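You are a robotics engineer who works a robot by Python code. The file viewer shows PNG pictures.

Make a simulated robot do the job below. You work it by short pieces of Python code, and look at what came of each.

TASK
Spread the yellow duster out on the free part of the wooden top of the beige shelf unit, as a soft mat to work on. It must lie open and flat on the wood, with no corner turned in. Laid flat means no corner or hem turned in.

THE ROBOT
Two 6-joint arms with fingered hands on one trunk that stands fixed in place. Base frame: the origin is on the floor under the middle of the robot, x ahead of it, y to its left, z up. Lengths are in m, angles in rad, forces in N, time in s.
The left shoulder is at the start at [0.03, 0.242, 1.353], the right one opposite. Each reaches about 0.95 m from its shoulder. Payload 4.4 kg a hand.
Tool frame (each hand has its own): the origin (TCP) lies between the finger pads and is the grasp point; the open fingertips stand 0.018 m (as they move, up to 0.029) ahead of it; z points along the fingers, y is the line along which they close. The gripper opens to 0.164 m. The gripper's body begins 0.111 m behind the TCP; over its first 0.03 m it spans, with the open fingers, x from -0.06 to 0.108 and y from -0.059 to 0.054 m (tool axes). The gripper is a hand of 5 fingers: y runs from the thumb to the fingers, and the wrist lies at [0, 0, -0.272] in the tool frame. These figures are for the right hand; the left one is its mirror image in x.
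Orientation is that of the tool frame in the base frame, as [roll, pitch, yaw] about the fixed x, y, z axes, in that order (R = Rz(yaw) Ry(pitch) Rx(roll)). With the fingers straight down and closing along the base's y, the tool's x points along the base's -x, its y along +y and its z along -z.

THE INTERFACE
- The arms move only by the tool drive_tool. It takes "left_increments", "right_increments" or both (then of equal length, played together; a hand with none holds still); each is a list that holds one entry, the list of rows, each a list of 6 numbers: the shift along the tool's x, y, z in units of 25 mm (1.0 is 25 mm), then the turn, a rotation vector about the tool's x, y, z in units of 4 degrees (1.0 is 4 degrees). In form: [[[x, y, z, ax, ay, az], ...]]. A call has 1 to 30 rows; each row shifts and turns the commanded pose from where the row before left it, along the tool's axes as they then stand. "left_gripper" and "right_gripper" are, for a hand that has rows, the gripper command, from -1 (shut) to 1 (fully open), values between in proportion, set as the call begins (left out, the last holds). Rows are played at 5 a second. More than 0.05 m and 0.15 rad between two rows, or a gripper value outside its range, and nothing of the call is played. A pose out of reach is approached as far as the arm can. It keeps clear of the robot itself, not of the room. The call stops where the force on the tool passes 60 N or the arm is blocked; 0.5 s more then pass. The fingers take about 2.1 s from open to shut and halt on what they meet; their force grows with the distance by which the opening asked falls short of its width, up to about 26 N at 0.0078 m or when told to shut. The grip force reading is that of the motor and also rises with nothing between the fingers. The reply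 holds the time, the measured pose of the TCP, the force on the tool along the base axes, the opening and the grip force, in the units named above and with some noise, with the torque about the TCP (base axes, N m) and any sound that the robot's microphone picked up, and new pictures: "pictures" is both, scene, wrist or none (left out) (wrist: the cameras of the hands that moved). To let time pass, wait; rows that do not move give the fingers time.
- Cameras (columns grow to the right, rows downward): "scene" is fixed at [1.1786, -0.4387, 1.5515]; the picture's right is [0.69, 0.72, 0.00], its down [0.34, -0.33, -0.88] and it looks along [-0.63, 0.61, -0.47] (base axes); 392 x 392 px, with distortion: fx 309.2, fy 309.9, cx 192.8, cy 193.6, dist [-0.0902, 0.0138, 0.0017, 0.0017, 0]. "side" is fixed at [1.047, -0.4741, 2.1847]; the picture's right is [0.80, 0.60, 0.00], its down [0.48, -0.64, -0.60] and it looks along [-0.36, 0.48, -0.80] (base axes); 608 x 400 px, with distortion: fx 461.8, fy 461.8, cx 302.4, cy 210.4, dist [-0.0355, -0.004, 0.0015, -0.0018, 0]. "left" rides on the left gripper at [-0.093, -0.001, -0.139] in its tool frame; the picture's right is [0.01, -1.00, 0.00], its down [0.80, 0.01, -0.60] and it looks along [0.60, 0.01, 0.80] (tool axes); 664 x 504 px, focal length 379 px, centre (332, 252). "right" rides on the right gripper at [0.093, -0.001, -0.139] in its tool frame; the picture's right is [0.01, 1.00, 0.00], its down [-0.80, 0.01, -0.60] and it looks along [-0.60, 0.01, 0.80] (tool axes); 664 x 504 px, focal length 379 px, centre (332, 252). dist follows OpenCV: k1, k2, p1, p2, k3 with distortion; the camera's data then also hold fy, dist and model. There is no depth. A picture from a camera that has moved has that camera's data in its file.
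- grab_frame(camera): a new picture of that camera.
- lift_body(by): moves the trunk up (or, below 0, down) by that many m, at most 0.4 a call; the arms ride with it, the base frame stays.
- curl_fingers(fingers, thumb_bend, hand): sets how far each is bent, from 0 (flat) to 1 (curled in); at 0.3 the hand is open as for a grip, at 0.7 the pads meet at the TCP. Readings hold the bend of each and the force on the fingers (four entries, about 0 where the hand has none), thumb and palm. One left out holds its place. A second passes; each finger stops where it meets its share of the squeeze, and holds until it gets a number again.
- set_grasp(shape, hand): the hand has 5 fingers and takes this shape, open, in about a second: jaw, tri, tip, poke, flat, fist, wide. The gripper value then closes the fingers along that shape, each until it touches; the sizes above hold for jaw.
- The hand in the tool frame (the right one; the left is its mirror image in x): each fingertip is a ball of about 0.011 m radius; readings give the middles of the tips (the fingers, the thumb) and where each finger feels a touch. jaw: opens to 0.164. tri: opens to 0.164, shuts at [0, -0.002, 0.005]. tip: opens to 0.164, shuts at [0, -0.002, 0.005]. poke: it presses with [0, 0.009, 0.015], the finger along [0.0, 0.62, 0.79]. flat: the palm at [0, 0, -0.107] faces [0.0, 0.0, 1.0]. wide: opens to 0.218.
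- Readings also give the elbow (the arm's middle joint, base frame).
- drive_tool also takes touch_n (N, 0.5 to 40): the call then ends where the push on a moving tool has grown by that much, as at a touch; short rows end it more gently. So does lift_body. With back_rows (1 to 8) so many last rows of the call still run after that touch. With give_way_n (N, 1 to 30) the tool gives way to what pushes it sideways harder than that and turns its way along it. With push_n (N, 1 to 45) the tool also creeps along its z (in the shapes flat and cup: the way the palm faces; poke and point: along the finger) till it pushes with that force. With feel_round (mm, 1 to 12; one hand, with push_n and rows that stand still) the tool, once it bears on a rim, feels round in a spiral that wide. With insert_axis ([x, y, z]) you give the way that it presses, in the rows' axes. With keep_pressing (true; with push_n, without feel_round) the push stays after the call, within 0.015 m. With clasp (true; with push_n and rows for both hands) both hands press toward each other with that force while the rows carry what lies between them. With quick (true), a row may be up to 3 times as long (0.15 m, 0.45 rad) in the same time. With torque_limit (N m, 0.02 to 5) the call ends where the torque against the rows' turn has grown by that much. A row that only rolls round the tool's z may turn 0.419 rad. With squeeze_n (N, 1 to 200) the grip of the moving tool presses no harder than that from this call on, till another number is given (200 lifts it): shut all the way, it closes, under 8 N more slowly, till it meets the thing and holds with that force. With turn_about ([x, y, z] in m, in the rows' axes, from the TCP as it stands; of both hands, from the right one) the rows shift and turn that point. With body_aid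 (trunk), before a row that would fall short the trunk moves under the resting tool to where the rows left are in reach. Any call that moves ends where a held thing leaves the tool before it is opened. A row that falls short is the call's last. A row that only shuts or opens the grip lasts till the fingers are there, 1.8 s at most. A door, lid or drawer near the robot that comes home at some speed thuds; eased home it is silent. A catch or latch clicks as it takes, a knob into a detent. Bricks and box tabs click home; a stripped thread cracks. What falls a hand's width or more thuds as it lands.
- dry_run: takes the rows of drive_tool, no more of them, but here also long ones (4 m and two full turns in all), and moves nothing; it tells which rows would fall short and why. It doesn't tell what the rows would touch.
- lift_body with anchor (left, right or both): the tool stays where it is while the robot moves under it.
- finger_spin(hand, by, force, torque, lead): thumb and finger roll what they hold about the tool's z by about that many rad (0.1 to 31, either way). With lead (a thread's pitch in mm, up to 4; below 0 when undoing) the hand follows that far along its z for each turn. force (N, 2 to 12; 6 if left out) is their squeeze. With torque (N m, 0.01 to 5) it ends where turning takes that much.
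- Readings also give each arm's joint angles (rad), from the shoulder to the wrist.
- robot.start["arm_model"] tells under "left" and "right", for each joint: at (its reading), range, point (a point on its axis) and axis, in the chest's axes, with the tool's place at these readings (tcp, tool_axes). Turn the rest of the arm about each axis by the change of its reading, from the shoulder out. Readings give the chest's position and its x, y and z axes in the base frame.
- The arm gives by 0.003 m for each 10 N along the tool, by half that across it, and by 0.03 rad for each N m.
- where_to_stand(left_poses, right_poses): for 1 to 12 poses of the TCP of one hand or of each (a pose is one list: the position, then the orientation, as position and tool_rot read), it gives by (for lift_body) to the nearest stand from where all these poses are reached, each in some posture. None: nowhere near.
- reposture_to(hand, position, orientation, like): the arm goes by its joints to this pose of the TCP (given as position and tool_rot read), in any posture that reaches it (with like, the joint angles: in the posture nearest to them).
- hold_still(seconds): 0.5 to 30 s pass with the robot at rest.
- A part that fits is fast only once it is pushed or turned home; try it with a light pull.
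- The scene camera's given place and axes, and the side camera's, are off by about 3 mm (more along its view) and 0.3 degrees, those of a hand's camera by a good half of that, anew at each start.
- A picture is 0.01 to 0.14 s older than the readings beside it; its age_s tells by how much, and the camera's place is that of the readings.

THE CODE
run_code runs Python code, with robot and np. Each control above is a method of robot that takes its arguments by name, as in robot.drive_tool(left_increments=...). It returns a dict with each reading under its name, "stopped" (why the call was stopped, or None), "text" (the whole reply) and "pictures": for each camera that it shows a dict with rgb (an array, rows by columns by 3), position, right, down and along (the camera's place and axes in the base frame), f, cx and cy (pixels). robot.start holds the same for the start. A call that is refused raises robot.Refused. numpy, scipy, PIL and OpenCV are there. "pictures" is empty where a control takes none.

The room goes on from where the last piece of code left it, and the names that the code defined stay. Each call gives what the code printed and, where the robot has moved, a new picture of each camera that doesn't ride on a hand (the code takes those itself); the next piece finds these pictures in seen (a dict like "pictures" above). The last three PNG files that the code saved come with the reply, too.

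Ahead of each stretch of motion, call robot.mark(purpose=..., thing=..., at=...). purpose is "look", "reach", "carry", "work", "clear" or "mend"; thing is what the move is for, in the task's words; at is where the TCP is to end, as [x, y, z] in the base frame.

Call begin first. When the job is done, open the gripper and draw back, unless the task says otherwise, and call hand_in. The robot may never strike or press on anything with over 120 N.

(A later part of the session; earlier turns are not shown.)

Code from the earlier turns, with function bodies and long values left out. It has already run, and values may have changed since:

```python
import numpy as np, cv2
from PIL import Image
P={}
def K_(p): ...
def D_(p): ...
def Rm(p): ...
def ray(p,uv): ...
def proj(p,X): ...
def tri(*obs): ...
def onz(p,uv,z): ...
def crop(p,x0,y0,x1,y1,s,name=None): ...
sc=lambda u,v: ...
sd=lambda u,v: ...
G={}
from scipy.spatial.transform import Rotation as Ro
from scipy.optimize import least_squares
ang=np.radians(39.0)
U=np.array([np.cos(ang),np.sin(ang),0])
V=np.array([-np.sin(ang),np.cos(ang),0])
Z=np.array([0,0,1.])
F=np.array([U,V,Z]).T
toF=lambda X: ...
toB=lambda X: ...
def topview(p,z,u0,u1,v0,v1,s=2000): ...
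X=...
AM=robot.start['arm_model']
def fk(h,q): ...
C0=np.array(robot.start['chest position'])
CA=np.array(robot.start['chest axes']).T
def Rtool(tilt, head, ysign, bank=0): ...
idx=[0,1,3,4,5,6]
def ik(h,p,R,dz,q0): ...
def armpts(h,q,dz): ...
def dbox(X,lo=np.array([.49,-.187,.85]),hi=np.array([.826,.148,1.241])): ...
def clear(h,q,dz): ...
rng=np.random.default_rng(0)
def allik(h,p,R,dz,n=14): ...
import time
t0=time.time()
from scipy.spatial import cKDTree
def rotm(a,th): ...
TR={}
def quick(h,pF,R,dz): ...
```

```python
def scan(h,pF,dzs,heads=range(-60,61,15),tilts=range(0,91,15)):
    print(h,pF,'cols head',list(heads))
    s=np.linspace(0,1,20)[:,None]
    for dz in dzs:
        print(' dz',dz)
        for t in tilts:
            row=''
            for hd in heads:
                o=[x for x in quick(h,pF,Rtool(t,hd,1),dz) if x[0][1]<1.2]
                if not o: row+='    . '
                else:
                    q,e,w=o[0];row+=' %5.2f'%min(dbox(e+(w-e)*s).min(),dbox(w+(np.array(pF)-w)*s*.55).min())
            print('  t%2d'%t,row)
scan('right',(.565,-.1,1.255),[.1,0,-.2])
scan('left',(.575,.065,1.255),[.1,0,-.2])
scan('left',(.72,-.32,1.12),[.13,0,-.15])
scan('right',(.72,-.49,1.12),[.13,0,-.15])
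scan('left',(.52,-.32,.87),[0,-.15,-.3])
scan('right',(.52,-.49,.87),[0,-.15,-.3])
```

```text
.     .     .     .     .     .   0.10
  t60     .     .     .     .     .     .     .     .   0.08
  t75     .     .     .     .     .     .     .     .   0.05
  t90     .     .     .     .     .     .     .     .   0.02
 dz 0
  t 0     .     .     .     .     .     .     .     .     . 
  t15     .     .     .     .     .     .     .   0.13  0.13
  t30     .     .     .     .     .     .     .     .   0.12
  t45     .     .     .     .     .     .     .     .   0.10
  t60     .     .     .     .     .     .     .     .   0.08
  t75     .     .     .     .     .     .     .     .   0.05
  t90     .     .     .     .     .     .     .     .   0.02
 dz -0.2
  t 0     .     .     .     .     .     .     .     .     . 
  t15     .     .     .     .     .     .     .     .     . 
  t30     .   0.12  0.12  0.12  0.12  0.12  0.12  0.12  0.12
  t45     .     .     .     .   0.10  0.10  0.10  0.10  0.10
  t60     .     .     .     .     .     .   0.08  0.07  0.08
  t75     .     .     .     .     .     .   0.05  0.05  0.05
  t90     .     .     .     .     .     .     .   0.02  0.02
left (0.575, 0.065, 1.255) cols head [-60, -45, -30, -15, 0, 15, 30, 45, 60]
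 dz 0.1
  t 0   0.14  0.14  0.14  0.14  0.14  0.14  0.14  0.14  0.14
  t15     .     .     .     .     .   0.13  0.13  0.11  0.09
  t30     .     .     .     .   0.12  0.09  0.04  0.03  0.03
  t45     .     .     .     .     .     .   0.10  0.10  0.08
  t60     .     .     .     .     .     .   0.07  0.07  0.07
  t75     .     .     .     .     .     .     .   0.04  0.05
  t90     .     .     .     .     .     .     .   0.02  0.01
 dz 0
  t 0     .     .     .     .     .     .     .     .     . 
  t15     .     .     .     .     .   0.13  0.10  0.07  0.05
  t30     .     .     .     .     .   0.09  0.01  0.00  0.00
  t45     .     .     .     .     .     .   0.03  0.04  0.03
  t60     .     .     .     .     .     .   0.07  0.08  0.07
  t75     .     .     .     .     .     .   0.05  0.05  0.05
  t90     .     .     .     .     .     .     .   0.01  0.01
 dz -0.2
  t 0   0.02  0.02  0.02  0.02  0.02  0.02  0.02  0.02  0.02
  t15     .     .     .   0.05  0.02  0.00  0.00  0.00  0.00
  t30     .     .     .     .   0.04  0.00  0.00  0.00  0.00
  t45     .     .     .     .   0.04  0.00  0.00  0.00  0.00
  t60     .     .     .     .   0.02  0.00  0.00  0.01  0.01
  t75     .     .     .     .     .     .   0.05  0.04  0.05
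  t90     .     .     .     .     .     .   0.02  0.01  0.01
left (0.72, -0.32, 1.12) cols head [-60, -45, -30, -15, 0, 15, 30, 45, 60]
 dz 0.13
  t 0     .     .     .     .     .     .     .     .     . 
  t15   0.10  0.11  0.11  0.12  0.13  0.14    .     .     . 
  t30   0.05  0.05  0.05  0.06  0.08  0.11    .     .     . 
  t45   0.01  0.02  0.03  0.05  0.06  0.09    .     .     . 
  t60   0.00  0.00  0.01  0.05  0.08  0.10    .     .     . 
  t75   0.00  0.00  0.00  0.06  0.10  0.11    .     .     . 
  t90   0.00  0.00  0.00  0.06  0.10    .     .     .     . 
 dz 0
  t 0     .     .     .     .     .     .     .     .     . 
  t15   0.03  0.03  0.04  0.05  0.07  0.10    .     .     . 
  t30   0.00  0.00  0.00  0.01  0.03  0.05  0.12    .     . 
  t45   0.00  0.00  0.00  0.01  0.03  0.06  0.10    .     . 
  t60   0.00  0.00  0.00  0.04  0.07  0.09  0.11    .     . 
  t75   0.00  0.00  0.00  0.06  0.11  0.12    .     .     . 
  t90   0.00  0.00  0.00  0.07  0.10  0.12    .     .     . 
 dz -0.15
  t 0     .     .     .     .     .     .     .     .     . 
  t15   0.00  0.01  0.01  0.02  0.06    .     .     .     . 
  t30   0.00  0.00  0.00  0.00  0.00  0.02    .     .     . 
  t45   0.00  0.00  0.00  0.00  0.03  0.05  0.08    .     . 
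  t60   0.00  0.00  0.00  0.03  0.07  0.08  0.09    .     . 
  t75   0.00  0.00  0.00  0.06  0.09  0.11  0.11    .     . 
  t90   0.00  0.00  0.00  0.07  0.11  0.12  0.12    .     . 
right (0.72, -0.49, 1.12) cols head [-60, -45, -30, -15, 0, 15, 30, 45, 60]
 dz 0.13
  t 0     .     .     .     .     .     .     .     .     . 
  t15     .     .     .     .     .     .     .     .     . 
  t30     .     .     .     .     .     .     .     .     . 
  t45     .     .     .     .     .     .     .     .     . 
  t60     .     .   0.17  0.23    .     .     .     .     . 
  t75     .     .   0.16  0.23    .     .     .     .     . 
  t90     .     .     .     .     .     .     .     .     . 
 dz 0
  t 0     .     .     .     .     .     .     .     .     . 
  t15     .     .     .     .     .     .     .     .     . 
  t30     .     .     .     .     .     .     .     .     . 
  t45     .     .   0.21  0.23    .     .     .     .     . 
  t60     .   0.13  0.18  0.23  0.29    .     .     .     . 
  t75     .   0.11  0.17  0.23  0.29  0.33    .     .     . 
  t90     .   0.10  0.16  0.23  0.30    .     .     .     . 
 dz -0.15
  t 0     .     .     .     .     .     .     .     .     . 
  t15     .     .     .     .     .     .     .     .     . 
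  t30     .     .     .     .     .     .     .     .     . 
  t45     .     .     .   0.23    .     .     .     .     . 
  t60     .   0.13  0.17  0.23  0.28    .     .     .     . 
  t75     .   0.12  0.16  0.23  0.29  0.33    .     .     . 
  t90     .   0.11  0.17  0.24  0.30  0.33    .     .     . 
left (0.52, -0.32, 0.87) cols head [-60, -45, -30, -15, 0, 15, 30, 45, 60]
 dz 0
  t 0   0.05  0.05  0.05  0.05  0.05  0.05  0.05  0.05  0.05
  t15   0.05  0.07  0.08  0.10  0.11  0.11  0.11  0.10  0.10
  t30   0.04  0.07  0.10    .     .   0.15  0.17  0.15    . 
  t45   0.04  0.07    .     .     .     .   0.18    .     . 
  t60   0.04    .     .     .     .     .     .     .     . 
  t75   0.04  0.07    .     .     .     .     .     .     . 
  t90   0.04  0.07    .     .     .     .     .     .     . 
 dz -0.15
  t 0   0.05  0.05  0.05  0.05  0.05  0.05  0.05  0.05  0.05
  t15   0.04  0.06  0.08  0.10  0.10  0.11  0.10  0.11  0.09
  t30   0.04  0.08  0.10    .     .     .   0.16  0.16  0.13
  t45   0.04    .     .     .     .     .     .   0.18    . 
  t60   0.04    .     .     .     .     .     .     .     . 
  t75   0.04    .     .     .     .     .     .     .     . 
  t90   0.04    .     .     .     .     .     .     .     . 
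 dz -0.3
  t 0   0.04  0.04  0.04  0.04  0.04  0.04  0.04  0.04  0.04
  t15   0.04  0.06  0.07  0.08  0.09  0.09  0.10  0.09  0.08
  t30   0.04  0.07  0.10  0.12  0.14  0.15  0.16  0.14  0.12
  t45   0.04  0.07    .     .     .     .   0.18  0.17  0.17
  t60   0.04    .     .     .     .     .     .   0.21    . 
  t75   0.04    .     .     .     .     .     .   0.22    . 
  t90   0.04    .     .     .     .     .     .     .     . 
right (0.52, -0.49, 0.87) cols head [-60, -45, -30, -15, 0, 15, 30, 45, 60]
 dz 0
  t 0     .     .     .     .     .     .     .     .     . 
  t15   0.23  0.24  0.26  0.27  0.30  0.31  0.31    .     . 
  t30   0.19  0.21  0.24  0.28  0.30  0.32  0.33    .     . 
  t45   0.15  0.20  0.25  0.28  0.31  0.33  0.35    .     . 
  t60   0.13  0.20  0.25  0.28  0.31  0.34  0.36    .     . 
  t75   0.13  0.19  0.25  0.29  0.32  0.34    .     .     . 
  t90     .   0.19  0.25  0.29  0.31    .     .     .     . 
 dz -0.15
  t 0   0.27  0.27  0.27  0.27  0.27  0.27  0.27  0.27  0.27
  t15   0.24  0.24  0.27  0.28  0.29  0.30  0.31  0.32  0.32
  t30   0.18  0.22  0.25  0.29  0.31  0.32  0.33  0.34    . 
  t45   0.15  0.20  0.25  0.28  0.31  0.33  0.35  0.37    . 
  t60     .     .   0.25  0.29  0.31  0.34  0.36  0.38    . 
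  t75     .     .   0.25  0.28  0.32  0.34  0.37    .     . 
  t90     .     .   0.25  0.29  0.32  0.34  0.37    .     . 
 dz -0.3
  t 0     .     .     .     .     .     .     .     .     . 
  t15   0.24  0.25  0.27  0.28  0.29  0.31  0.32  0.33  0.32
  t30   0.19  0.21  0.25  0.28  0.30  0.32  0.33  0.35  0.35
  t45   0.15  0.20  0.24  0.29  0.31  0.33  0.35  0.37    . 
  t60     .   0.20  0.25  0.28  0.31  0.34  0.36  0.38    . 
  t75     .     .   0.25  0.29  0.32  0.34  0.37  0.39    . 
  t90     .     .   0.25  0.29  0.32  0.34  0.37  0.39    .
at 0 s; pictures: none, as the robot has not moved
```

```python
def dbox(X):
    d1=np.linalg.norm(np.maximum(0,np.maximum(np.array([.512,-.19,.85])-X,X-np.array([.826,.146,1.241]))),axis=-1)
    d2=np.linalg.norm(np.maximum(0,np.maximum(np.array([.485,-.08,.9])-X,X-np.array([.52,.04,1.18]))),axis=-1)
    return np.minimum(d1,d2)
def scan(h,pF,dzs,heads,tilts,up=False):
    print(h,pF,'heads',list(heads))
    s=np.linspace(0,1,20)[:,None]
    for t in tilts:
        row=''
        for dz in dzs:
            row+=' |'
            for hd in heads:
                o=[x for x in quick(h,pF,Rtool(t,hd,1),dz) if (x[0][1]>1.4)==up]
                if not o: row+='  .'
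                else:
                    q,e,w=o[0];row+=' %2d'%(100*dbox(e+(w-e)*s).min())
        print('t%3d'%t,row)
dzs=[.1,.05,0,-.05,-.1,-.15,-.2];print(dzs)
scan('right',(.568,-.11,1.255),dzs,[0,15,30,45,60],range(0,61,10))
scan('left',(.58,.075,1.255),dzs,[-45,-30,-15,0,15],range(-30,51,10))
scan('left',(.58,.075,1.255),dzs,[-45,-30,-15,0,15],range(-30,51,10),True)
for dz in [0,-.1,-.2]:
  for t in [-20,-10,0,10,20,30]:
    print(dz,t,[(x[0].round(2),x[1].round(2)) for x in quick('left',(.58,.075,1.255),Rtool(t,-15,1),dz)])
```

```text
[0.1, 0.05, 0, -0.05, -0.1, -0.15, -0.2]
right (0.568, -0.11, 1.255) heads [0, 15, 30, 45, 60]
t  0  |  .  .  .  .  . |  .  .  .  .  . |  .  .  .  .  . |  .  .  .  .  . |  .  .  .  .  . |  .  .  .  .  . |  .  .  .  .  .
t 10  |  .  .  .  .  . |  .  .  .  . 25 |  .  . 24 23 24 | 24 23 24 24 26 | 26 25 26 25  . |  .  .  .  .  . |  .  .  .  .  .
t 20  |  .  .  .  .  . |  .  .  .  . 22 |  .  .  . 22 22 |  . 22 22 22 22 | 22 21 22 22 23 | 22 22 22 23 24 | 24 24 24  .  .
t 30  |  .  .  .  .  . |  .  .  .  . 21 |  .  .  . 21 20 |  .  . 21 20 21 |  . 20 20 20 20 | 21 20 20 21 20 | 21 20 20 21 23
t 40  |  .  .  .  . 21 |  .  .  .  . 21 |  .  .  . 20 20 |  .  .  . 20 20 |  .  . 20 20 20 |  . 20 20 20 20 | 21 20 20 20 20
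t 50  |  .  .  .  . 20 |  .  .  .  . 20 |  .  .  . 20 20 |  .  .  . 20 19 |  .  . 20 19 19 |  .  . 20 19 19 |  . 20 20 19 19
t 60  |  .  .  .  . 20 |  .  .  .  . 19 |  .  .  .  . 19 |  .  .  . 19 19 |  .  .  . 19 19 |  .  . 20 19 19 |  .  . 19 19 19
left (0.58, 0.075, 1.255) heads [-45, -30, -15, 0, 15]
t-30  |  6  9 11 14 17 |  4  6  9 12 15 |  2  4  7 10 13 |  0  2  4  8 11 |  0  0  2  5  8 |  0  0  0  2  5 |  0  0  0  0  2
t-20  |  9 11 14 17 19 |  8 10 12 14 17 |  5  7  9 12 15 |  3  4  7  9 12 |  0  2  4  6  9 |  0  0  1  4  5 |  0  0  0  1  2
t-10  | 14 16 17 19 20 | 13 14 15 17 18 | 10 11 12 14 16 |  7  8  9 11 13 |  4  5  6  8  9 |  1  2  4  4  6 |  0  0  1  1  2
t  0  | 21 21 21 21 21 | 19 19 19 19 19 | 16 16 16 16 16 | 13 13 13 13 13 |  9  9  9  9  9 |  5  5  5  5  5 |  2  2  2  2  2
t 10  |  .  .  . 22 20 |  .  .  . 21 18 |  .  .  . 18 16 |  .  . 17 15 13 |  . 14 13 11  9 | 11 10  9  7  5 |  7  6  5  3  2
t 20  |  .  .  . 23 17 |  .  .  .  . 17 |  .  .  .  . 14 |  .  .  . 16 12 |  .  .  . 12  7 |  .  . 12  9  4 |  . 10  7  4  0
t 30  |  .  .  . 22 13 |  .  .  .  . 12 |  .  .  .  . 11 |  .  .  .  .  9 |  .  .  .  .  6 |  .  .  .  9  2 |  .  . 10  5  0
t 40  |  .  .  .  .  . |  .  .  .  .  6 |  .  .  .  .  6 |  .  .  .  .  4 |  .  .  .  .  2 |  .  .  . 10  0 |  .  .  .  6  0
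t 50  |  .  .  .  .  . |  .  .  .  .  . |  .  .  .  .  . |  .  .  .  .  . |  .  .  .  .  0 |  .  .  . 11  0 |  .  .  .  6  0
left (0.58, 0.075, 1.255) heads [-45, -30, -15, 0, 15]
t-30  |  .  .  .  .  . |  .  .  .  .  . |  .  .  .  .  . |  .  .  .  .  . |  .  .  .  .  . |  .  .  .  .  . |  .  .  .  .  .
t-20  |  .  .  .  .  . |  .  .  .  .  . |  .  .  .  .  . |  .  .  .  .  . |  .  .  .  .  . |  .  .  .  .  . |  .  .  .  .  .
t-10  |  .  .  .  .  . |  .  .  .  . 28 |  .  .  .  . 27 |  .  .  .  .  . |  .  .  .  .  . |  .  .  .  .  . |  .  .  .  .  .
t  0  | 29 29 29 29 29 | 28 28 28 28 28 | 28 28 28 28 28 | 28 28 28 28 28 |  .  .  .  .  . |  .  .  .  .  . |  .  .  .  .  .
t 10  | 28 28 24 28 28 | 27 25 28 28 27 | 25 23 21 28 28 | 21 28 28 28 27 | 15 28 28 28  . | 27 27  .  .  . |  .  .  .  .  .
t 20  |  .  . 26 26  . |  .  . 27 22 27 |  .  . 26 27 27 |  .  . 24 26 26 |  . 24 27 26  . | 25 26 26  .  . | 13 26 25  .  .
t 30  |  .  .  . 25  . |  .  .  . 26  . |  .  .  . 21  . |  .  .  . 25  . |  .  . 23 25  . |  .  . 17 26  . | 22 16 25  .  .
t 40  |  .  .  .  .  . |  .  .  .  .  . |  .  .  . 24  . |  .  .  . 19  . |  .  .  . 15  . |  .  .  . 24  . |  .  . 16  .  .
t 50  |  .  .  .  .  . |  .  .  .  .  . |  .  .  .  .  . |  .  .  .  .  . |  .  .  . 23  . |  .  .  . 23  . |  .  .  . 23  .
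0 -20 [(array([0.84, 1.04, 1.6 ]), array([0.53, 0.24, 1.28]))]
0 -10 [(array([0.79, 1.14, 1.75]), array([0.52, 0.27, 1.29]))]
0 0 [(array([0.72, 1.27, 1.93]), array([0.51, 0.31, 1.31])), (array([-0.16,  2.54,  1.88]), array([0.35, 0.29, 1.63]))]
0 10 [(array([0.59, 1.49, 2.08]), array([0.48, 0.37, 1.36])), (array([0.04, 2.34, 2.05]), array([0.36, 0.35, 1.6 ]))]
0 20 [(array([0.37, 1.89, 2.23]), array([0.41, 0.41, 1.47]))]
0 30 []
-0.1 -20 [(array([1.12, 1.02, 1.43]), array([0.54, 0.19, 1.24]))]
-0.1 -10 [(array([1.09, 1.09, 1.58]), array([0.54, 0.22, 1.25]))]
-0.1 0 [(array([1.04, 1.19, 1.75]), array([0.53, 0.25, 1.26]))]
-0.1 10 [(array([0.12, 2.52, 1.85]), array([0.31, 0.33, 1.54])), (array([0.97, 1.32, 1.9 ]), array([0.52, 0.29, 1.27]))]
-0.1 20 [(array([0.34, 2.32, 2.03]), array([0.33, 0.38, 1.49])), (array([0.84, 1.57, 2.08]), array([0.48, 0.36, 1.31]))]
-0.1 30 [(array([0.67, 1.89, 2.2 ]), array([0.41, 0.41, 1.38]))]
-0.2 -20 [(array([1.44, 0.97, 1.18]), array([0.54, 0.14, 1.22]))]
-0.2 -10 [(array([1.42, 1.02, 1.33]), array([0.54, 0.16, 1.22]))]
-0.2 0 [(array([1.39, 1.07, 1.5 ]), array([0.54, 0.18, 1.22]))]
-0.2 10 [(array([1.34, 1.14, 1.68]), array([0.54, 0.21, 1.22]))]
-0.2 20 [(array([1.29, 1.24, 1.83]), array([0.53, 0.24, 1.22])), (array([0.32, 2.54, 1.78]), array([0.28, 0.35, 1.44]))]
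-0.2 30 [(array([0.49, 2.44, 1.95]), array([0.28, 0.38, 1.41])), (array([1.22, 1.37, 1.98]), array([0.51, 0.29, 1.22]))]
at 0 s; pictures: none, as the robot has not moved
```

```python
for k,(a,b) in {'box top near right':((795,365),(905,78)),'box top far right':((793,339),(905,44)),}.items():
    X,e=tri((P['scene'],sc(*a)),(P['side'],sd(*b)));print(k,X.round(3),toF(X).round(3),e)
# epipolar help: side-pixel rays at several heights, as seen in scene
for k,b in {'table near right':(947,203),'table near left':(680,213),'blk dev bottom right':(903,35),'box right':(905,78)}.items():
    print(k)
    for z in [.6,.7,.8,.9,1.0,1.1,1.2]:
        X=onz(P['side'],sd(*b),z);print('  ',z,toF(X).round(2),((proj(P['scene'],X)[0]+.5)*3).round())
crop(P['scene'],160,10,300,150,7,'a.png');crop(P['side'],240,0,400,110,7,'b.png')
```

```text
box top near right [0.142 1.161 1.053] [0.841 0.813 1.053] [array([-0.9,  0.1]), array([ 1.2, -0.1])]
box top far right [0.119 1.184 1.098] [0.837 0.846 1.098] [array([-0.5,  0.1]), array([ 0.7, -0.1])]
table near right
   0.6 [1.   1.05 0.6 ] [831. 524.]
   0.7 [0.97 0.92 0.7 ] [830. 507.]
   0.8 [0.94 0.79 0.8 ] [828. 488.]
   0.9 [0.91 0.66 0.9 ] [826. 465.]
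   1.0 [0.88 0.53 1.  ] [824. 438.]
   1.1 [0.85 0.4  1.1 ] [820. 405.]
   1.2 [0.82 0.26 1.2 ] [817. 365.]
table near left
   0.6 [0.41 1.03 0.6 ] [594. 514.]
   0.7 [0.42 0.9  0.7 ] [591. 498.]
   0.8 [0.43 0.77 0.8 ] [588. 479.]
   0.9 [0.43 0.64 0.9 ] [584. 456.]
   1.0 [0.44 0.51 1.  ] [579. 430.]
   1.1 [0.45 0.38 1.1 ] [573. 398.]
   1.2 [0.45 0.25 1.2 ] [565. 358.]
blk dev bottom right
   0.6 [0.98 1.75 0.6 ] [799. 431.]
   0.7 [0.95 1.57 0.7 ] [798. 418.]
   0.8 [0.92 1.4  0.8 ] [796. 402.]
   0.9 [0.89 1.22 0.9 ] [794. 384.]
   1.0 [0.86 1.05 1.  ] [792. 362.]
   1.1 [0.83 0.87 1.1 ] [789. 336.]
   1.2 [0.8 0.7 1.2] [786. 304.]
box right
   0.6 [0.96 1.55 0.6 ] [799. 453.]
   0.7 [0.93 1.38 0.7 ] [798. 439.]
   0.8 [0.91 1.22 0.8 ] [796. 422.]
   0.9 [0.88 1.06 0.9 ] [794. 403.]
   1.0 [0.85 0.9  1.  ] [791. 380.]
   1.1 [0.82 0.74 1.1 ] [789. 352.]
   1.2 [0.79 0.57 1.2 ] [785. 318.]
at 0 s; pictures: a.png, b.png
```

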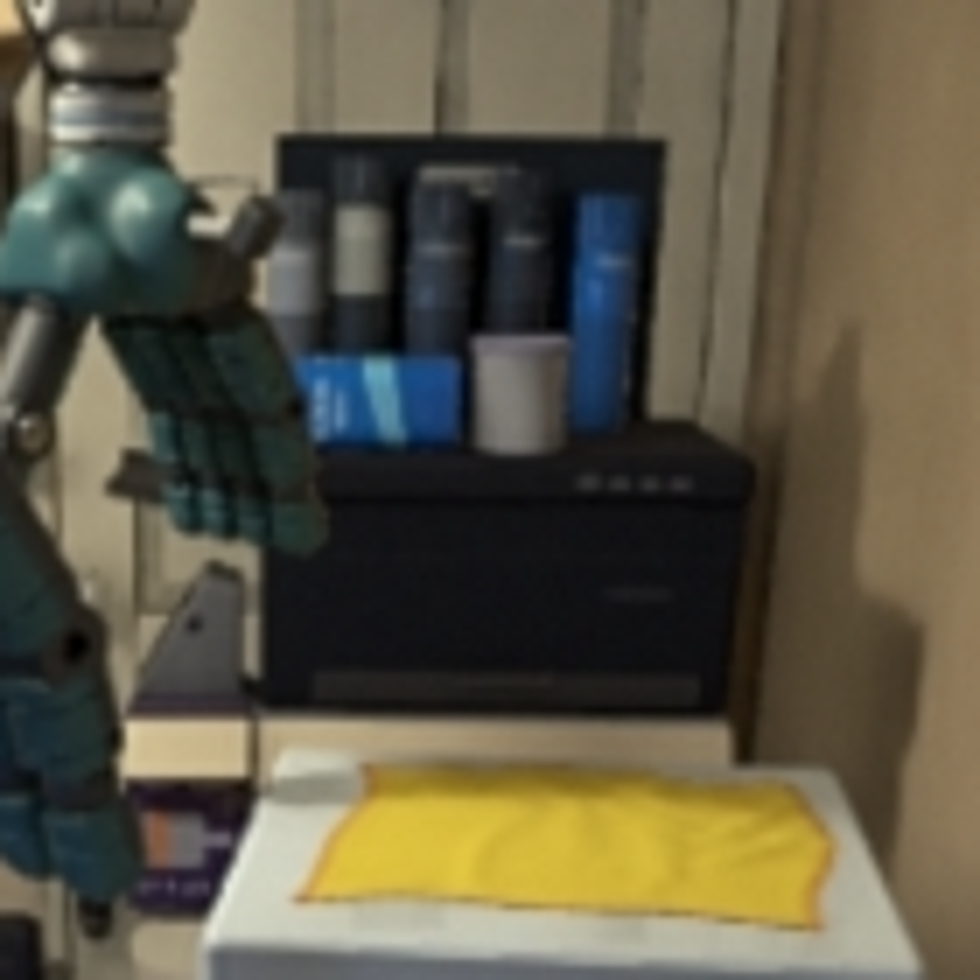

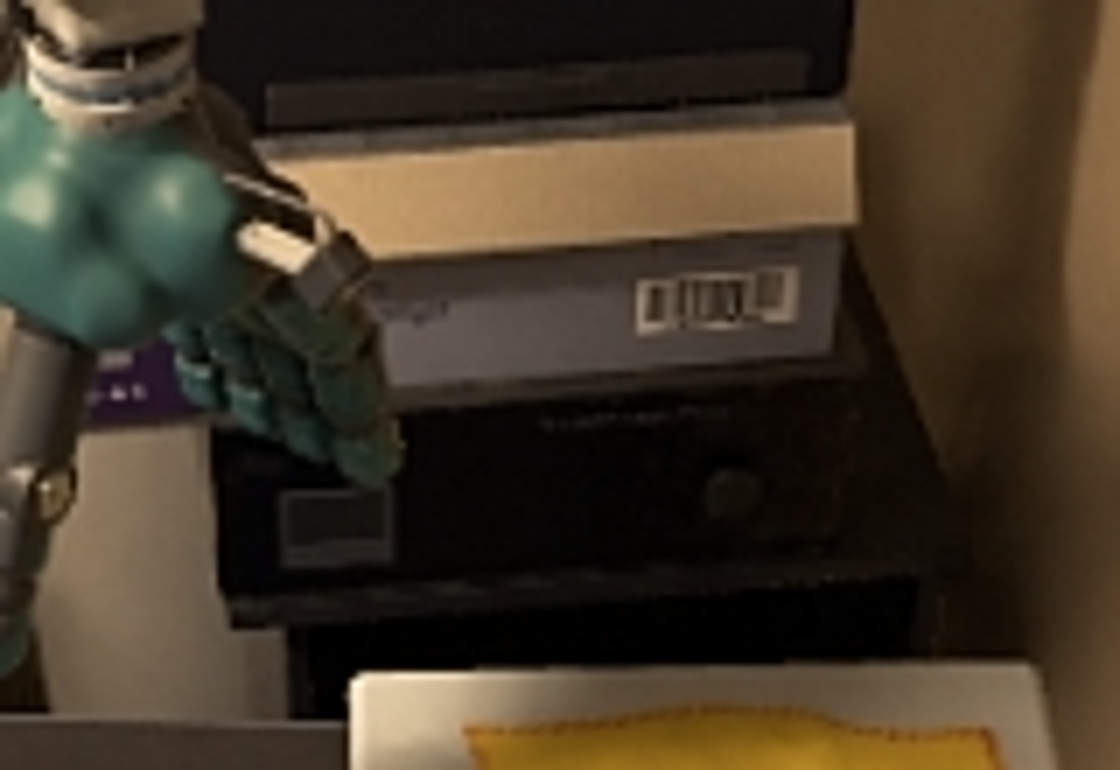

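```python
robot.mark(purpose="reach",thing="yellow duster",at=toB((.596,.071,1.257)).round(3).tolist())
r=robot.set_grasp(shape='tip',hand='left')
robot.mark(purpose="reach",thing="yellow duster",at=toB((.585,-.108,1.257)).round(3).tolist())
r=robot.set_grasp(shape='tip',hand='right')
print(r['text'])
def grab(cs=('scene','side','left','right')):
    for c in cs: P[c]=robot.grab_frame(camera=c)['pictures'][c]
grab()
Image.fromarray(np.hstack([P['left']['rgb'],P['right']['rgb']])).save('hands.png')
crop(P['scene'],40,0,230,170,6,'a.png')
```

```text
t: 1.8
left_position: [0.2818, 0.3399, 1.3698]
left_tool_rot: [3.142, -0.001, 3.139]
left_wrist_force: [-0.6, 0.5, 0.0]
left_moment: [0.02, 0.01, -0.02]
left_opening: 0.1639
left_grip_force: 0.0
left_shape: tip
left_bend: [0.3, 0.3]
left_finger forces: [0.0, 0.0, 0.1, 0.1, 0.0, 0.0]
left_fingertips: [[-0.043, 0.0934, 0.0064], [-0.0139, 0.0935, 0.006], [0.0143, 0.0929, 0.0056], [0.0424, 0.0934, 0.0063], [0.0002, -0.0964, 0.0041]]
left_joint angles: [0.456, 2.464, 0.0, 2.105, -0.581, 1.559, -1.117]
left_elbow: [-0.0298, 0.4636, 1.623]
right_position: [0.6663, -0.1332, 1.3718]
right_tool_rot: [3.141, -0.003, -3.141]
right_wrist_force: [0.3, 0.0, 0.7]
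right_moment: [-0.04, 0.01, -0.01]
right_opening: 0.164
right_grip_force: 0.0
right_shape: tip
right_bend: [0.3, 0.3]
right_finger forces: [0.0, 0.1, 0.0, 0.0, 0.0, 0.0]
right_fingertips: [[0.0428, 0.0939, 0.007], [0.0144, 0.0933, 0.0075], [-0.0138, 0.0936, 0.0068], [-0.0427, 0.0929, 0.0072], [-0.0002, -0.096, 0.0044]]
right_joint angles: [1.965, 0.281, 0.0, 0.093, 0.342, -2.021, -1.396]
right_elbow: [0.3564, -0.1778, 1.533]
trunk travel left (down, up): [-0.603, 0.139]
chest position: [0.0086, 0.0036, 1.3508]
chest axes: [[1.0, 0.0, -0.0097], [0.0, 1.0, -0.0021], [0.0097, 0.0021, 1.0]]
at 2 s; pictures: scene, side, hands.png, a.png
```

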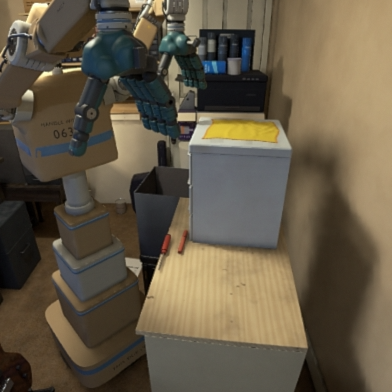

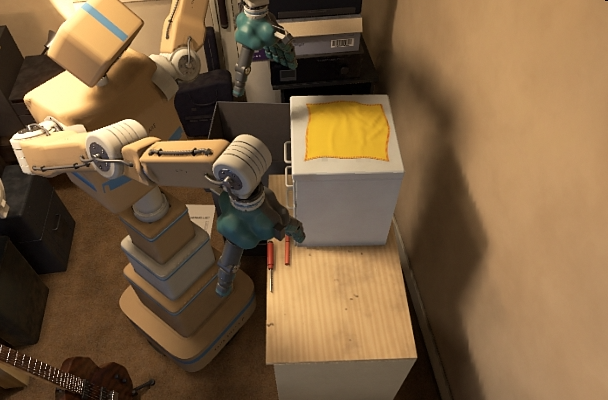

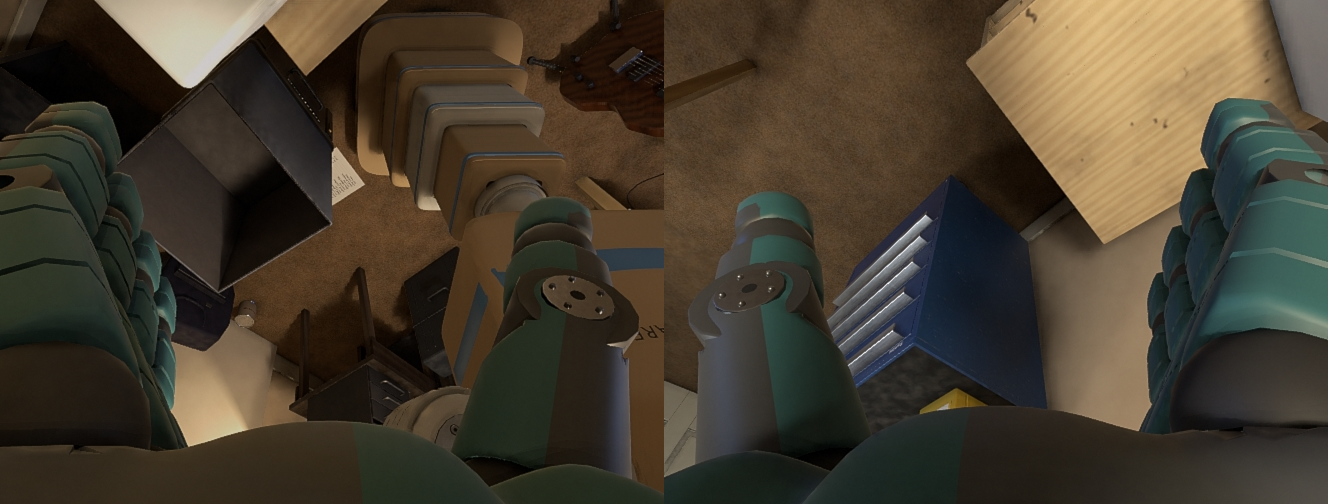

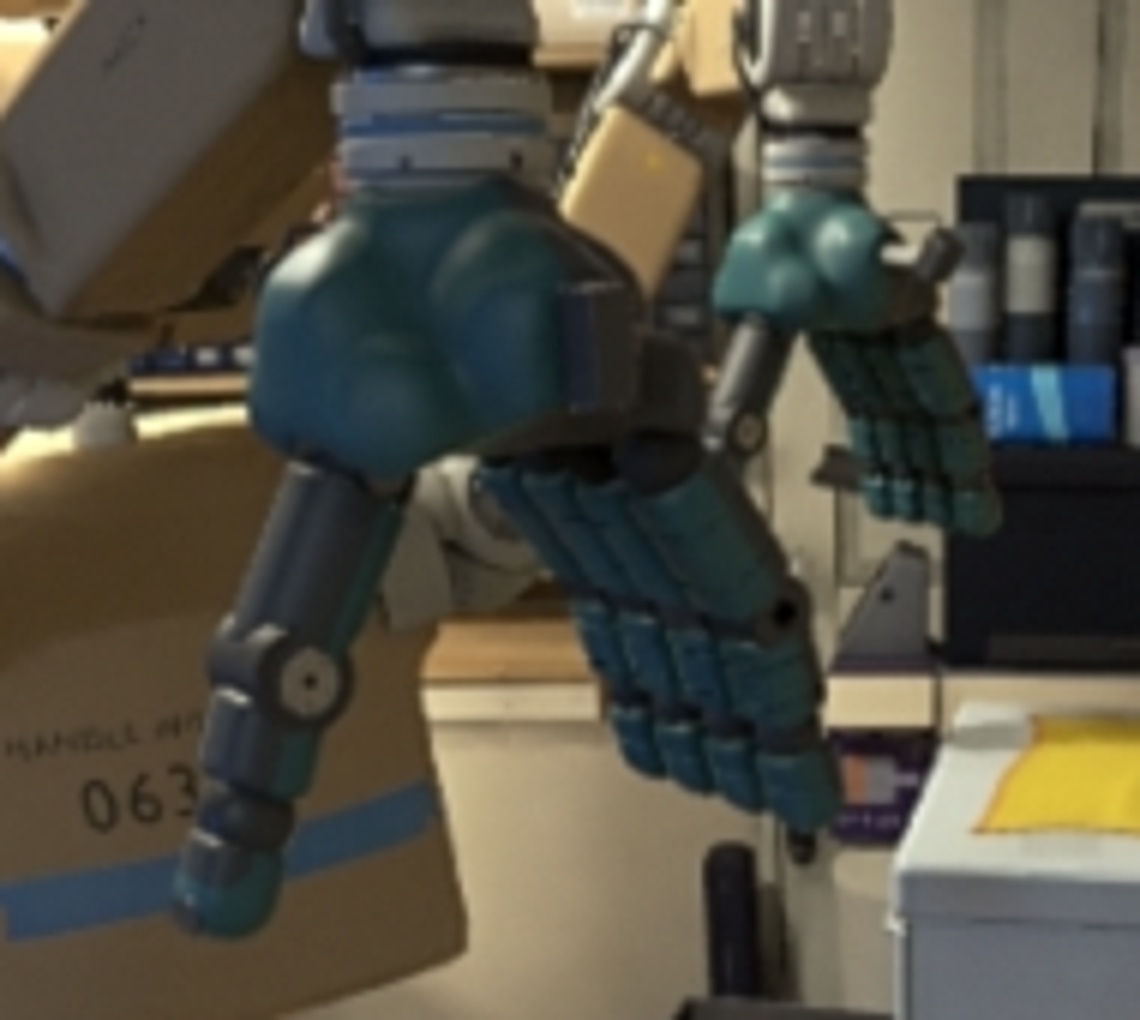

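```python
dzs=[0,-.1,-.15,-.2,-.25,-.3,-.35];print(dzs)
scan('right',(.51,-.135,1.245),dzs,[-10,0,10,20,30],range(10,81,10))
scan('left',(.51,.055,1.245),dzs,[-20,-10,0,10,20],range(10,81,10))
scan('left',(.51,.055,1.245),dzs,[-20,-10,0,10,20],range(10,81,10),True)
# handle position
for z in [1.13,1.15,1.17,1.19]:
    print(z,[toF(onz(P['side'],sd(*b),z)).round(3) for b in [(712,355),(712,403)]])
crop(P['scene'],170,125,220,250,8,'a.png');crop(P['side'],265,125,315,250,8,'b.png')
```

```text
[0, -0.1, -0.15, -0.2, -0.25, -0.3, -0.35]
right (0.51, -0.135, 1.245) heads [-10, 0, 10, 20, 30]
t 10  |  .  .  .  .  . | 21 22 21 22 22 | 22 22 22 22 22 | 23 23 23 22 23 | 25 24 25 25  . |  .  .  .  .  . |  .  .  .  .  .
t 20  |  .  .  .  .  . |  . 22 21 21 21 | 22 21 21 21 21 | 22 22 22 22 22 | 23 23 23 23 23 | 24 24 25 26 25 |  .  .  .  .  .
t 30  |  .  .  .  .  . |  .  .  . 22 22 |  . 22 22 22 22 | 22 22 22 22 22 | 22 22 22 22 22 | 23 23 23 23 23 | 25 25 25 24 25
t 40  |  .  .  .  .  . |  .  .  .  . 22 |  .  . 23 23 22 | 23 23 22 22 23 | 23 23 23 23 23 | 23 23 23 23 24 | 24 24 24 24 24
t 50  |  .  .  .  .  . |  .  .  .  . 24 |  .  .  . 23 23 |  .  . 23 23 23 | 23 23 23 23 23 | 23 24 24 23 24 | 24 24 24 24 24
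t 60  |  .  .  .  .  . |  .  .  .  .  . |  .  .  .  . 24 |  .  .  . 24 24 |  .  . 24 24 24 | 23 25 24 24 25 | 24 25 25 25 25
t 70  |  .  .  .  .  . |  .  .  .  .  . |  .  .  .  . 25 |  .  .  .  . 25 |  .  .  . 25 25 |  .  . 25 25 25 | 23 25 26 25 24
t 80  |  .  .  .  .  . |  .  .  .  .  . |  .  .  .  .  . |  .  .  .  . 25 |  .  .  . 25 25 |  .  .  . 26 25 |  . 25 26 26 25
left (0.51, 0.055, 1.245) heads [-20, -10, 0, 10, 20]
t 10  |  . 19 15 14 12 | 12 11  8  8  5 |  7  6  5  3  3 |  3  2  0  0  0 |  0  0  0  0  0 |  0  0  0  0  0 |  1  1  1  2  2
t 20  |  .  . 15 10  6 |  . 12  9  4  2 | 11  8  4  1  0 |  6  4  0  0  0 |  2  0  0  0  0 |  0  0  0  0  0 |  1  1  1  1  1
t 30  |  .  .  .  .  0 |  .  .  7  0  0 |  .  9  4  0  0 | 10  4  0  0  0 |  4  0  0  0  0 |  0  0  0  0  0 |  0  0  1  1  0
t 40  |  .  .  .  .  . |  .  .  .  0  0 |  . 11  1  0  0 |  .  5  0  0  0 |  7  1  0  0  0 |  3  0  0  0  0 |  0  0  1  0  0
t 50  |  .  .  .  .  . |  .  .  .  .  . |  .  .  .  0  0 |  .  7  0  0  0 |  .  3  0  0  0 |  6  0  0  0  0 |  2  0  0  0  0
t 60  |  .  .  .  .  . |  .  .  .  .  . |  .  .  .  .  . |  .  .  .  0  3 |  .  4  0  0  1 | 11  0  0  0  1 |  5  0  0  0  1
t 70  |  .  .  .  .  . |  .  .  .  .  . |  .  .  .  .  . |  .  .  .  . 11 |  .  .  .  1  6 |  .  1  0  0  3 | 11  0  0  0  3
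t 80  |  .  .  .  .  . |  .  .  .  .  . |  .  .  .  .  . |  .  .  .  .  . |  .  .  .  . 14 |  .  .  .  3  8 |  .  0  0  2  5
left (0.51, 0.055, 1.245) heads [-20, -10, 0, 10, 20]
t 10  | 27 27 27 27  . | 27 27  .  .  . |  .  .  .  .  . |  .  .  .  .  . |  .  .  .  .  . |  .  .  .  .  . |  .  .  .  .  .
t 20  | 27 27 27  .  . | 27 27  .  .  . | 27 27  .  .  . |  .  .  .  .  . |  .  .  .  .  . |  .  .  .  .  . |  .  .  .  .  .
t 30  |  .  .  .  .  . | 25 16  .  .  . | 27 27  .  .  . | 27  .  .  .  . |  .  .  .  .  . |  .  .  .  .  . |  .  .  .  .  .
t 40  |  .  .  .  .  . |  .  .  .  .  . | 23 27  .  .  . | 15 26  .  .  . | 26  .  .  .  . |  .  .  .  .  . |  .  .  .  .  .
t 50  |  .  .  .  .  . |  .  .  .  .  . |  .  .  .  .  . | 23 27  .  .  . | 26  .  .  .  . | 26  .  .  .  . |  .  .  .  .  .
t 60  |  .  .  .  .  . |  .  .  .  .  . |  .  .  .  .  . |  .  .  .  .  . | 21  .  .  .  . | 26  .  .  .  . |  .  .  .  .  .
t 70  |  .  .  .  .  . |  .  .  .  .  . |  .  .  .  .  . |  .  .  .  .  . |  .  .  .  .  . | 23  .  .  .  . | 26  .  .  .  .
t 80  |  .  .  .  .  . |  .  .  .  .  . |  .  .  .  .  . |  .  .  .  .  . |  .  .  .  .  . |  .  .  .  .  . | 24  .  .  .  .
1.13 [array([0.491, 0.05 , 1.13 ]), array([ 0.491, -0.034,  1.13 ])]
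1.15 [array([0.492, 0.03 , 1.15 ]), array([ 0.491, -0.053,  1.15 ])]
1.17 [array([0.492, 0.009, 1.17 ]), array([ 0.492, -0.072,  1.17 ])]
1.19 [array([ 0.493, -0.011,  1.19 ]), array([ 0.492, -0.091,  1.19 ])]
at 2 s; pictures: a.png, b.png
```

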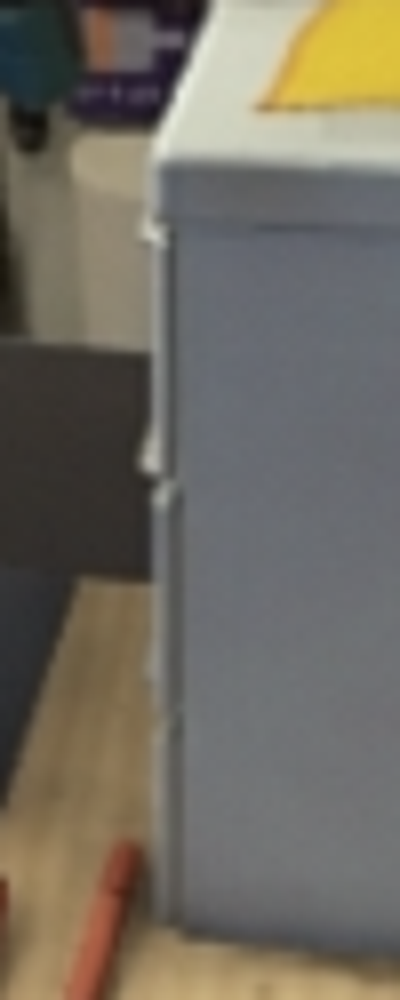

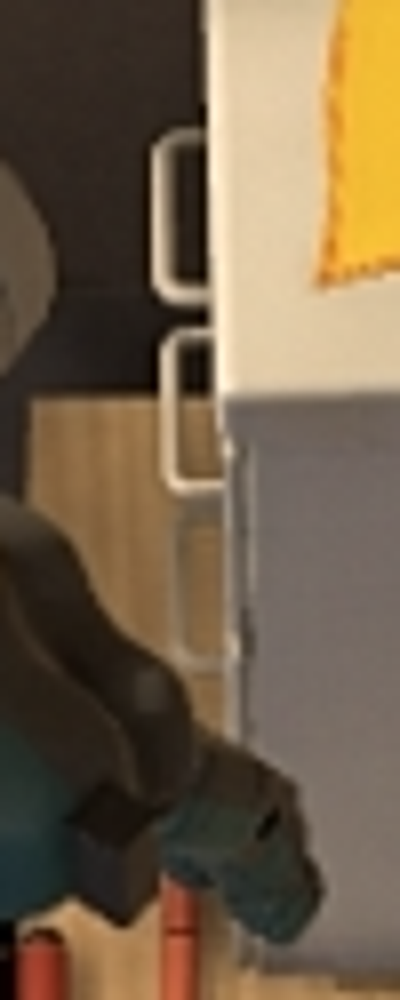

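```python
def bfk(h,Q,dz):
    m=AM[h];N=len(Q);R=np.tile(np.eye(3),(N,1,1));t=np.zeros((N,3));pts=[]
    for i in range(7):
        p=np.array(m['point'][i]);pts.append(R@p+t)
        if i==2: continue
        a=np.array(m['axis'][i]);a=a/np.linalg.norm(a);th=Q[:,idx.index(i)]-m['at'][i]
        Kx=np.array([[0,-a[2],a[1]],[a[2],0,-a[0]],[-a[1],a[0],0]])
        Ri=np.eye(3)+np.sin(th)[:,None,None]*Kx+(1-np.cos(th))[:,None,None]*(Kx@Kx)
        t=t+np.einsum('nij,nj->ni',R,p-Ri@p);R=R@Ri
    off=C0+np.array([0.007,0.002,-0.004])+np.multiply.outer(np.broadcast_to(dz,(N,)),Z)
    M=F.T@CA
    return toF(off)+(R@np.array(m['tcp'])+t)@M.T, M@R@np.array(m['tool_axes']).T, toF(off)[:,None]+np.stack(pts,1)@M.T
HS=np.array([[sx*.03,sy*.025,-.14,.04] for sx in(-1,1) for sy in(-1,1)]+[[.093,0,-.139,.022],[0,0,-.2,.04]]+
 [[x,.04,z,.016] for x in(-.043,.043) for z in(-.045,-.095)]+[[0,-.04,-.045,.016],[0,-.04,-.095,.018]])
def spheres(h,p,R,pts):
    hs=HS[:,:3]*(np.array([-1,1,1]) if h=='left' else 1)
    S=[p[:,None]+np.einsum('nij,kj->nki',R,hs)];r=list(HS[:,3])
    for a,b,ss,rr in [(3,5,[0,.2,.4,.6,.8,1],[.065,.05,.048,.048,.048,.055]),(1,3,[.4,.7],[.055,.055])]:
        S.append(np.stack([pts[:,a]+(pts[:,b]-pts[:,a])*s for s in ss],1));r+=rr
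    return np.concatenate(S,1),np.array(r)
def sbox(X,lo,hi):
    d=np.maximum(np.array(lo)-X,X-np.array(hi));return np.linalg.norm(np.maximum(d,0),axis=-1)+np.minimum(d.max(-1),0)
def env(S,r):
    return np.minimum.reduce([sbox(S,[.512,-.19,.8],[.826,.146,1.241]),sbox(S,[.488,-.065,.88],[.52,.03,1.17]),
       sbox(S,[.424,-.572,0],[.866,.153,.857]),sbox(S,[.422,-.35,.85],[.448,-.15,.885])+.0])-r
def RF(tilt,head,var,roll=0):
    # furniture frame; var 'T': thumb on top/far side, 'F': fingers on top/far side
    h=np.radians(head);t=np.radians(tilt);f=np.array([np.cos(h),np.sin(h),0])
    z=np.sin(t)*f-np.cos(t)*Z;y=(np.cos(t)*f+np.sin(t)*Z)*(1 if var=='F' else -1)
    return np.array([np.cross(y,z),y,z]).T@Ro.from_rotvec([0,0,np.radians(roll)]).as_matrix()
def desc(R,var):
    z=R[:,2];t=np.degrees(np.arccos(-z[2]));hd=np.degrees(np.arctan2(z[1],z[0]))
    return np.round([t,hd,np.degrees(Ro.from_matrix(RF(t,hd,var).T@R).as_rotvec()[2])])
RG={h:np.array(AM[h]['range'])[idx] for h in AM}
def seed(h,pF,R,dz,up=False):
    return [q[idx] for q in allik(h,toB(pF),F@R,dz,10) if (q[1]>1.5)==up]
def optlay(PL,PR,dz,var,qL,qR,marg=.05,hm=.035):
    N=len(PL)
    def parts(X): # X: (B,N,12)
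        B=len(X);o=[];SS={};inf={}
        for h,Q,Pt,vv in (('left',X[...,:6],PL,var[0]),('right',X[...,6:],PR,var[1])):
            p,R,pts=bfk(h,Q.reshape(-1,6),dz);S,r=spheres(h,p,R,pts);SS[h]=S;e=env(S,r)
            o.append(30*(p.reshape(B,N,3)-Pt));o.append(6*np.maximum(0,marg-e).reshape(B,N,-1))
            lim=np.maximum(0,RG[h][:,0]+[.1,.08,.3,.1,.1,.1]-Q)+np.maximum(0,Q-RG[h][:,1]+.1);o.append(2*lim)
            Rr=R.reshape(B,N,3,3);o.append(.12*(Rr[...,0]-np.array([0,1 if vv=='F' else -1,0])))
            o.append(.3*np.diff(Rr,axis=1).reshape(B,N-1,9));o.append(.15*np.diff(Q,axis=1))
            o.append(.15*(Rr[:,-1,2,2]+np.cos(np.radians(28)))[:,None])
            inf[h]=(p,R,e,pts)
        D=np.linalg.norm(SS['left'][:,:,None]-SS['right'][:,None],axis=-1)-r[:,None]-r[None]
        o.append(6*np.maximum(0,hm-D.min(2)).reshape(B,N,-1));inf['hh']=D.min((1,2))
        return np.concatenate([a.reshape(B,-1) for a in o],1),inf
    f=lambda x:parts(x.reshape(1,N,12))[0][0]
    def jac(x):
        X=np.vstack([x,x+1e-6*np.eye(len(x))]);r=parts(X.reshape(-1,N,12))[0];return ((r[1:]-r[0])/1e-6).T
    x0=np.hstack([np.broadcast_to(qL,(N,6)),np.broadcast_to(qR,(N,6))]).ravel()
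    s=least_squares(f,x0,jac,max_nfev=60);return s.x.reshape(N,12),parts(s.x.reshape(1,N,12))[1],s.cost
def show(X,inf,PL,PR,var):
    for i in range(len(X)):
        print(PL[i].round(3),'L',desc(inf['left'][1][i],var[0]),'%.3f'%inf['left'][2][i].min(),X[i,:6].round(2),'| R',desc(inf['right'][1][i],var[1]),'%.3f'%inf['right'][2][i].min(),X[i,6:].round(2),'hh %.3f'%inf['hh'][i],'err %.3f'%max(np.linalg.norm(inf['left'][0][i]-PL[i]),np.linalg.norm(inf['right'][0][i]-PR[i])))
arc=np.array([(0,.235),(.06,.195),(.125,.148),(.19,.08),(.228,.03)])
PL=np.array([(.73-a,-.32,.857+b) for a,b in arc]);PR=PL+[0,-.195,0]
np.set_printoptions(linewidth=220,suppress=True)
for var in ['TT','FF']:
    sL=seed('left',PL[1],RF(55,10,var[0]),-.1);sR=seed('right',PR[1],RF(65,0,var[1]),-.1);print(var,sL,sR)
    for dz in [0,-.1,-.2]:
        X,inf,c=optlay(PL,PR,dz,var,sL[0],sR[0]);print(var,dz,c);show(X,inf,PL,PR,var)
```

```text
TT [array([ 0.94018628, -0.22749305,  1.27554535, -0.9347822 , -1.67382092, -2.21794386]), array([ 0.940143  , -0.22772943,  1.27584994,  2.20656267,  1.67393998,  0.92350079])] [array([ 0.98041561,  0.07127107,  1.02848227,  0.66498549, -0.91542461,  2.64463832]), array([ 0.98029808,  0.07144204,  1.02863934, -2.47631228,  0.91552815, -0.49722515])]
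TT 0 0.05499188924879836
[ 0.73  -0.32   1.092] L [53. 14.  5.] 0.043 [ 1.03 -0.11  0.94 -0.8  -1.56 -2.08] | R [64. -2.  1.] 0.203 [ 1.26  0.02  0.33  0.91 -0.55  2.35] hh 0.026 err 0.001
[ 0.67  -0.32   1.052] L [41. 19.  9.] 0.048 [ 1.02 -0.14  0.97 -0.67 -1.72 -2.07] | R [53.  5.  3.] 0.172 [ 1.11  0.07  0.63  0.73 -0.91  2.51] hh 0.034 err 0.000
[ 0.605 -0.32   1.005] L [29. 27. 15.] 0.050 [ 0.98 -0.18  0.99 -0.52 -1.85 -2.02] | R [42.  8.  5.] 0.136 [ 0.99  0.09  0.82  0.61 -1.16  2.57] hh 0.035 err 0.000
[ 0.54  -0.32   0.937] L [18. 42. 29.] 0.053 [ 0.91 -0.2   0.97 -0.35 -1.88 -1.93] | R [31. 10.  7.] 0.079 [ 0.88  0.09  0.9   0.5  -1.31  2.58] hh 0.035 err 0.000
[ 0.502 -0.32   0.887] L [10. 80. 64.] 0.035 [ 0.9  -0.17  0.87 -0.13 -1.84 -1.85] | R [22. 11.  7.] 0.040 [ 0.87  0.07  0.84  0.39 -1.37  2.58] hh 0.034 err 0.001
TT -0.1 0.0684464102098885
[ 0.73  -0.32   1.092] L [57. 13. -4.] 0.044 [ 1.11 -0.09  1.06 -0.83 -1.66 -2.05] | R [59.  0. -5.] 0.205 [ 1.4   0.08  0.4   0.76 -0.81  2.46] hh 0.030 err 0.000
[ 0.67  -0.32   1.052] L [48. 16. -4.] 0.047 [ 1.06 -0.16  1.15 -0.79 -1.8  -2.05] | R [48.  5. -2.] 0.178 [ 1.25  0.11  0.68  0.65 -1.14  2.58] hh 0.035 err 0.000
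[ 0.605 -0.32   1.005] L [39. 15. -5.] 0.047 [ 0.96 -0.25  1.28 -0.75 -1.91 -2.02] | R [38.  7.  0.] 0.143 [ 1.12  0.12  0.9   0.57 -1.39  2.64] hh 0.040 err 0.000
[ 0.54  -0.32   0.937] L [ 27.   6. -14.] 0.058 [ 0.78 -0.33  1.45 -0.65 -1.92 -2.01] | R [28.  9.  3.] 0.084 [ 0.99  0.12  1.03  0.48 -1.55  2.64] hh 0.054 err 0.000
[ 0.502 -0.32   0.887] L [ 17.  -5. -26.] 0.015 [ 0.69 -0.33  1.49 -0.47 -1.93 -1.94] | R [20.  9.  4.] 0.042 [ 0.94  0.1   1.03  0.39 -1.62  2.63] hh 0.059 err 0.002
TT -0.2 0.11166091147176765
[ 0.73  -0.32   1.092] L [ 64.   5. -38.] 0.045 [ 1.13 -0.08  1.27 -0.85 -1.64 -1.7 ] | R [58. -3. -7.] 0.205 [ 1.53  0.1   0.44  0.64 -0.93  2.65] hh 0.031 err 0.000
[ 0.67  -0.32   1.052] L [ 55.   4. -42.] 0.048 [ 1.07 -0.16  1.41 -0.81 -1.8  -1.71] | R [47. -0. -4.] 0.178 [ 1.39  0.13  0.72  0.57 -1.27  2.73] hh 0.040 err 0.000
[ 0.605 -0.32   1.005] L [ 45.  -3. -49.] 0.047 [ 0.96 -0.25  1.58 -0.76 -1.91 -1.68] | R [37.  2. -2.] 0.143 [ 1.26  0.15  0.94  0.53 -1.53  2.77] hh 0.056 err 0.000
[ 0.54  -0.32   0.937] L [ 35. -20. -69.] 0.042 [ 0.77 -0.35  1.78 -0.62 -1.93 -1.61] | R [28.  4. -0.] 0.085 [ 1.11  0.15  1.11  0.48 -1.72  2.77] hh 0.081 err 0.001
[ 0.502 -0.32   0.887] L [ 30. -41. -94.] 0.007 [ 0.64 -0.35  1.88 -0.4  -1.94 -1.48] | R [20.  5.  2.] 0.043 [ 1.05  0.13  1.12  0.41 -1.81  2.74] hh 0.092 err 0.002
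FF [array([ 0.94055917, -0.22751813,  1.27539899,  2.20681657,  1.67398841, -2.21793755]), array([ 0.94060246, -0.22728186,  1.27509427, -0.93452843, -1.67386919,  0.92380311])] [array([ 0.98016661,  0.07142542,  1.02873435, -2.47631352,  0.91551038,  2.64432347]), array([ 0.98028412,  0.07125445,  1.02857731,  0.66498422, -0.91540686, -0.49699836])]
FF 0 0.06712405794005162
[ 0.73  -0.32   1.092] L [35. 27. -1.] 0.043 [ 1.41  0.03  0.33  2.77  1.58 -1.7 ] | R [69. -0. -5.] 0.198 [ 1.22  0.03  0.33 -1.99  0.51  1.99] hh 0.026 err 0.001
[ 0.67  -0.32   1.052] L [33. 37.  8.] 0.039 [ 1.32 -0.05  0.46  2.77  1.73 -1.67] | R [61. 13.  2.] 0.165 [ 1.14  0.12  0.44 -2.    0.84  2.04] hh 0.026 err 0.000
[ 0.605 -0.32   1.005] L [25. 36. 12.] 0.051 [ 1.06 -0.12  0.87  2.76  1.88 -1.79] | R [51. 23. 11.] 0.130 [ 1.08  0.18  0.5  -2.1   1.1   2.15] hh 0.033 err 0.000
[ 0.54  -0.32   0.937] L [19. 37. 18.] 0.071 [ 0.88 -0.22  1.01  2.74  1.87 -1.84] | R [41. 31. 20.] 0.073 [ 1.02  0.19  0.52 -2.22  1.25  2.2 ] hh 0.037 err 0.000
[ 0.502 -0.32   0.887] L [14. 37. 20.] 0.022 [ 0.77 -0.26  1.06  2.77  1.81 -1.87] | R [32. 37. 26.] 0.034 [ 1.01  0.17  0.46 -2.36  1.29  2.25] hh 0.038 err 0.001
FF -0.1 0.06656146368682128
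[ 0.73  -0.32   1.092] L [ 63.  -2. -17.] 0.039 [ 0.89 -0.12  1.39  2.32  1.47 -2.12] | R [ 70.   5. -12.] 0.198 [ 1.27  0.1   0.5  -2.1   0.73  2.07] hh 0.027 err 0.001
[ 0.67  -0.32   1.052] L [ 50.  -3. -15.] 0.050 [ 0.87 -0.18  1.48  2.41  1.66 -2.2 ] | R [62.  7. -9.] 0.165 [ 1.07  0.12  0.87 -2.3   0.99  2.31] hh 0.034 err 0.000
[ 0.605 -0.32   1.005] L [ 39.  -4. -15.] 0.050 [ 0.82 -0.26  1.53  2.48  1.81 -2.22] | R [53.  8. -6.] 0.127 [ 0.93  0.15  1.11 -2.41  1.21  2.45] hh 0.036 err 0.000
[ 0.54  -0.32   0.937] L [ 26.  -7. -18.] 0.050 [ 0.72 -0.32  1.56  2.56  1.89 -2.19] | R [43.  9. -3.] 0.070 [ 0.81  0.15  1.24 -2.5   1.38  2.49] hh 0.039 err 0.000
[ 0.502 -0.32   0.887] L [ 17. -17. -28.] 0.020 [ 0.65 -0.32  1.55  2.72  1.91 -2.14] | R [32. 10. -2.] 0.031 [ 0.78  0.14  1.22 -2.61  1.5   2.51] hh 0.039 err 0.001
FF -0.2 0.09873581603393747
[ 0.73  -0.32   1.092] L [ 66.  -1. -18.] 0.037 [ 1.05 -0.08  1.4   2.33  1.58 -2.17] | R [ 72.   7. -12.] 0.195 [ 1.36  0.15  0.57 -2.11  0.82  2.17] hh 0.028 err 0.000
[ 0.67  -0.32   1.052] L [ 56.  -2. -18.] 0.049 [ 1.01 -0.16  1.51  2.37  1.75 -2.22] | R [64.  8. -9.] 0.163 [ 1.18  0.18  0.92 -2.27  1.09  2.41] hh 0.034 err 0.000
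[ 0.605 -0.32   1.005] L [ 45.  -5. -19.] 0.046 [ 0.95 -0.26  1.6   2.39  1.9  -2.24] | R [54.  8. -7.] 0.126 [ 1.04  0.2   1.18 -2.37  1.33  2.55] hh 0.035 err 0.000
[ 0.54  -0.32   0.937] L [ 35. -16. -30.] 0.040 [ 0.79 -0.36  1.74  2.47  1.94 -2.22] | R [44.  8. -5.] 0.069 [ 0.92  0.21  1.33 -2.46  1.53  2.61] hh 0.042 err 0.001
[ 0.502 -0.32   0.887] L [ 28. -33. -49.] 0.014 [ 0.67 -0.38  1.83  2.65  1.96 -2.13] | R [33.  8. -4.] 0.031 [ 0.89  0.18  1.34 -2.57  1.68  2.61] hh 0.053 err 0.002
at 2 s; pictures: none, as the robot has not moved
```

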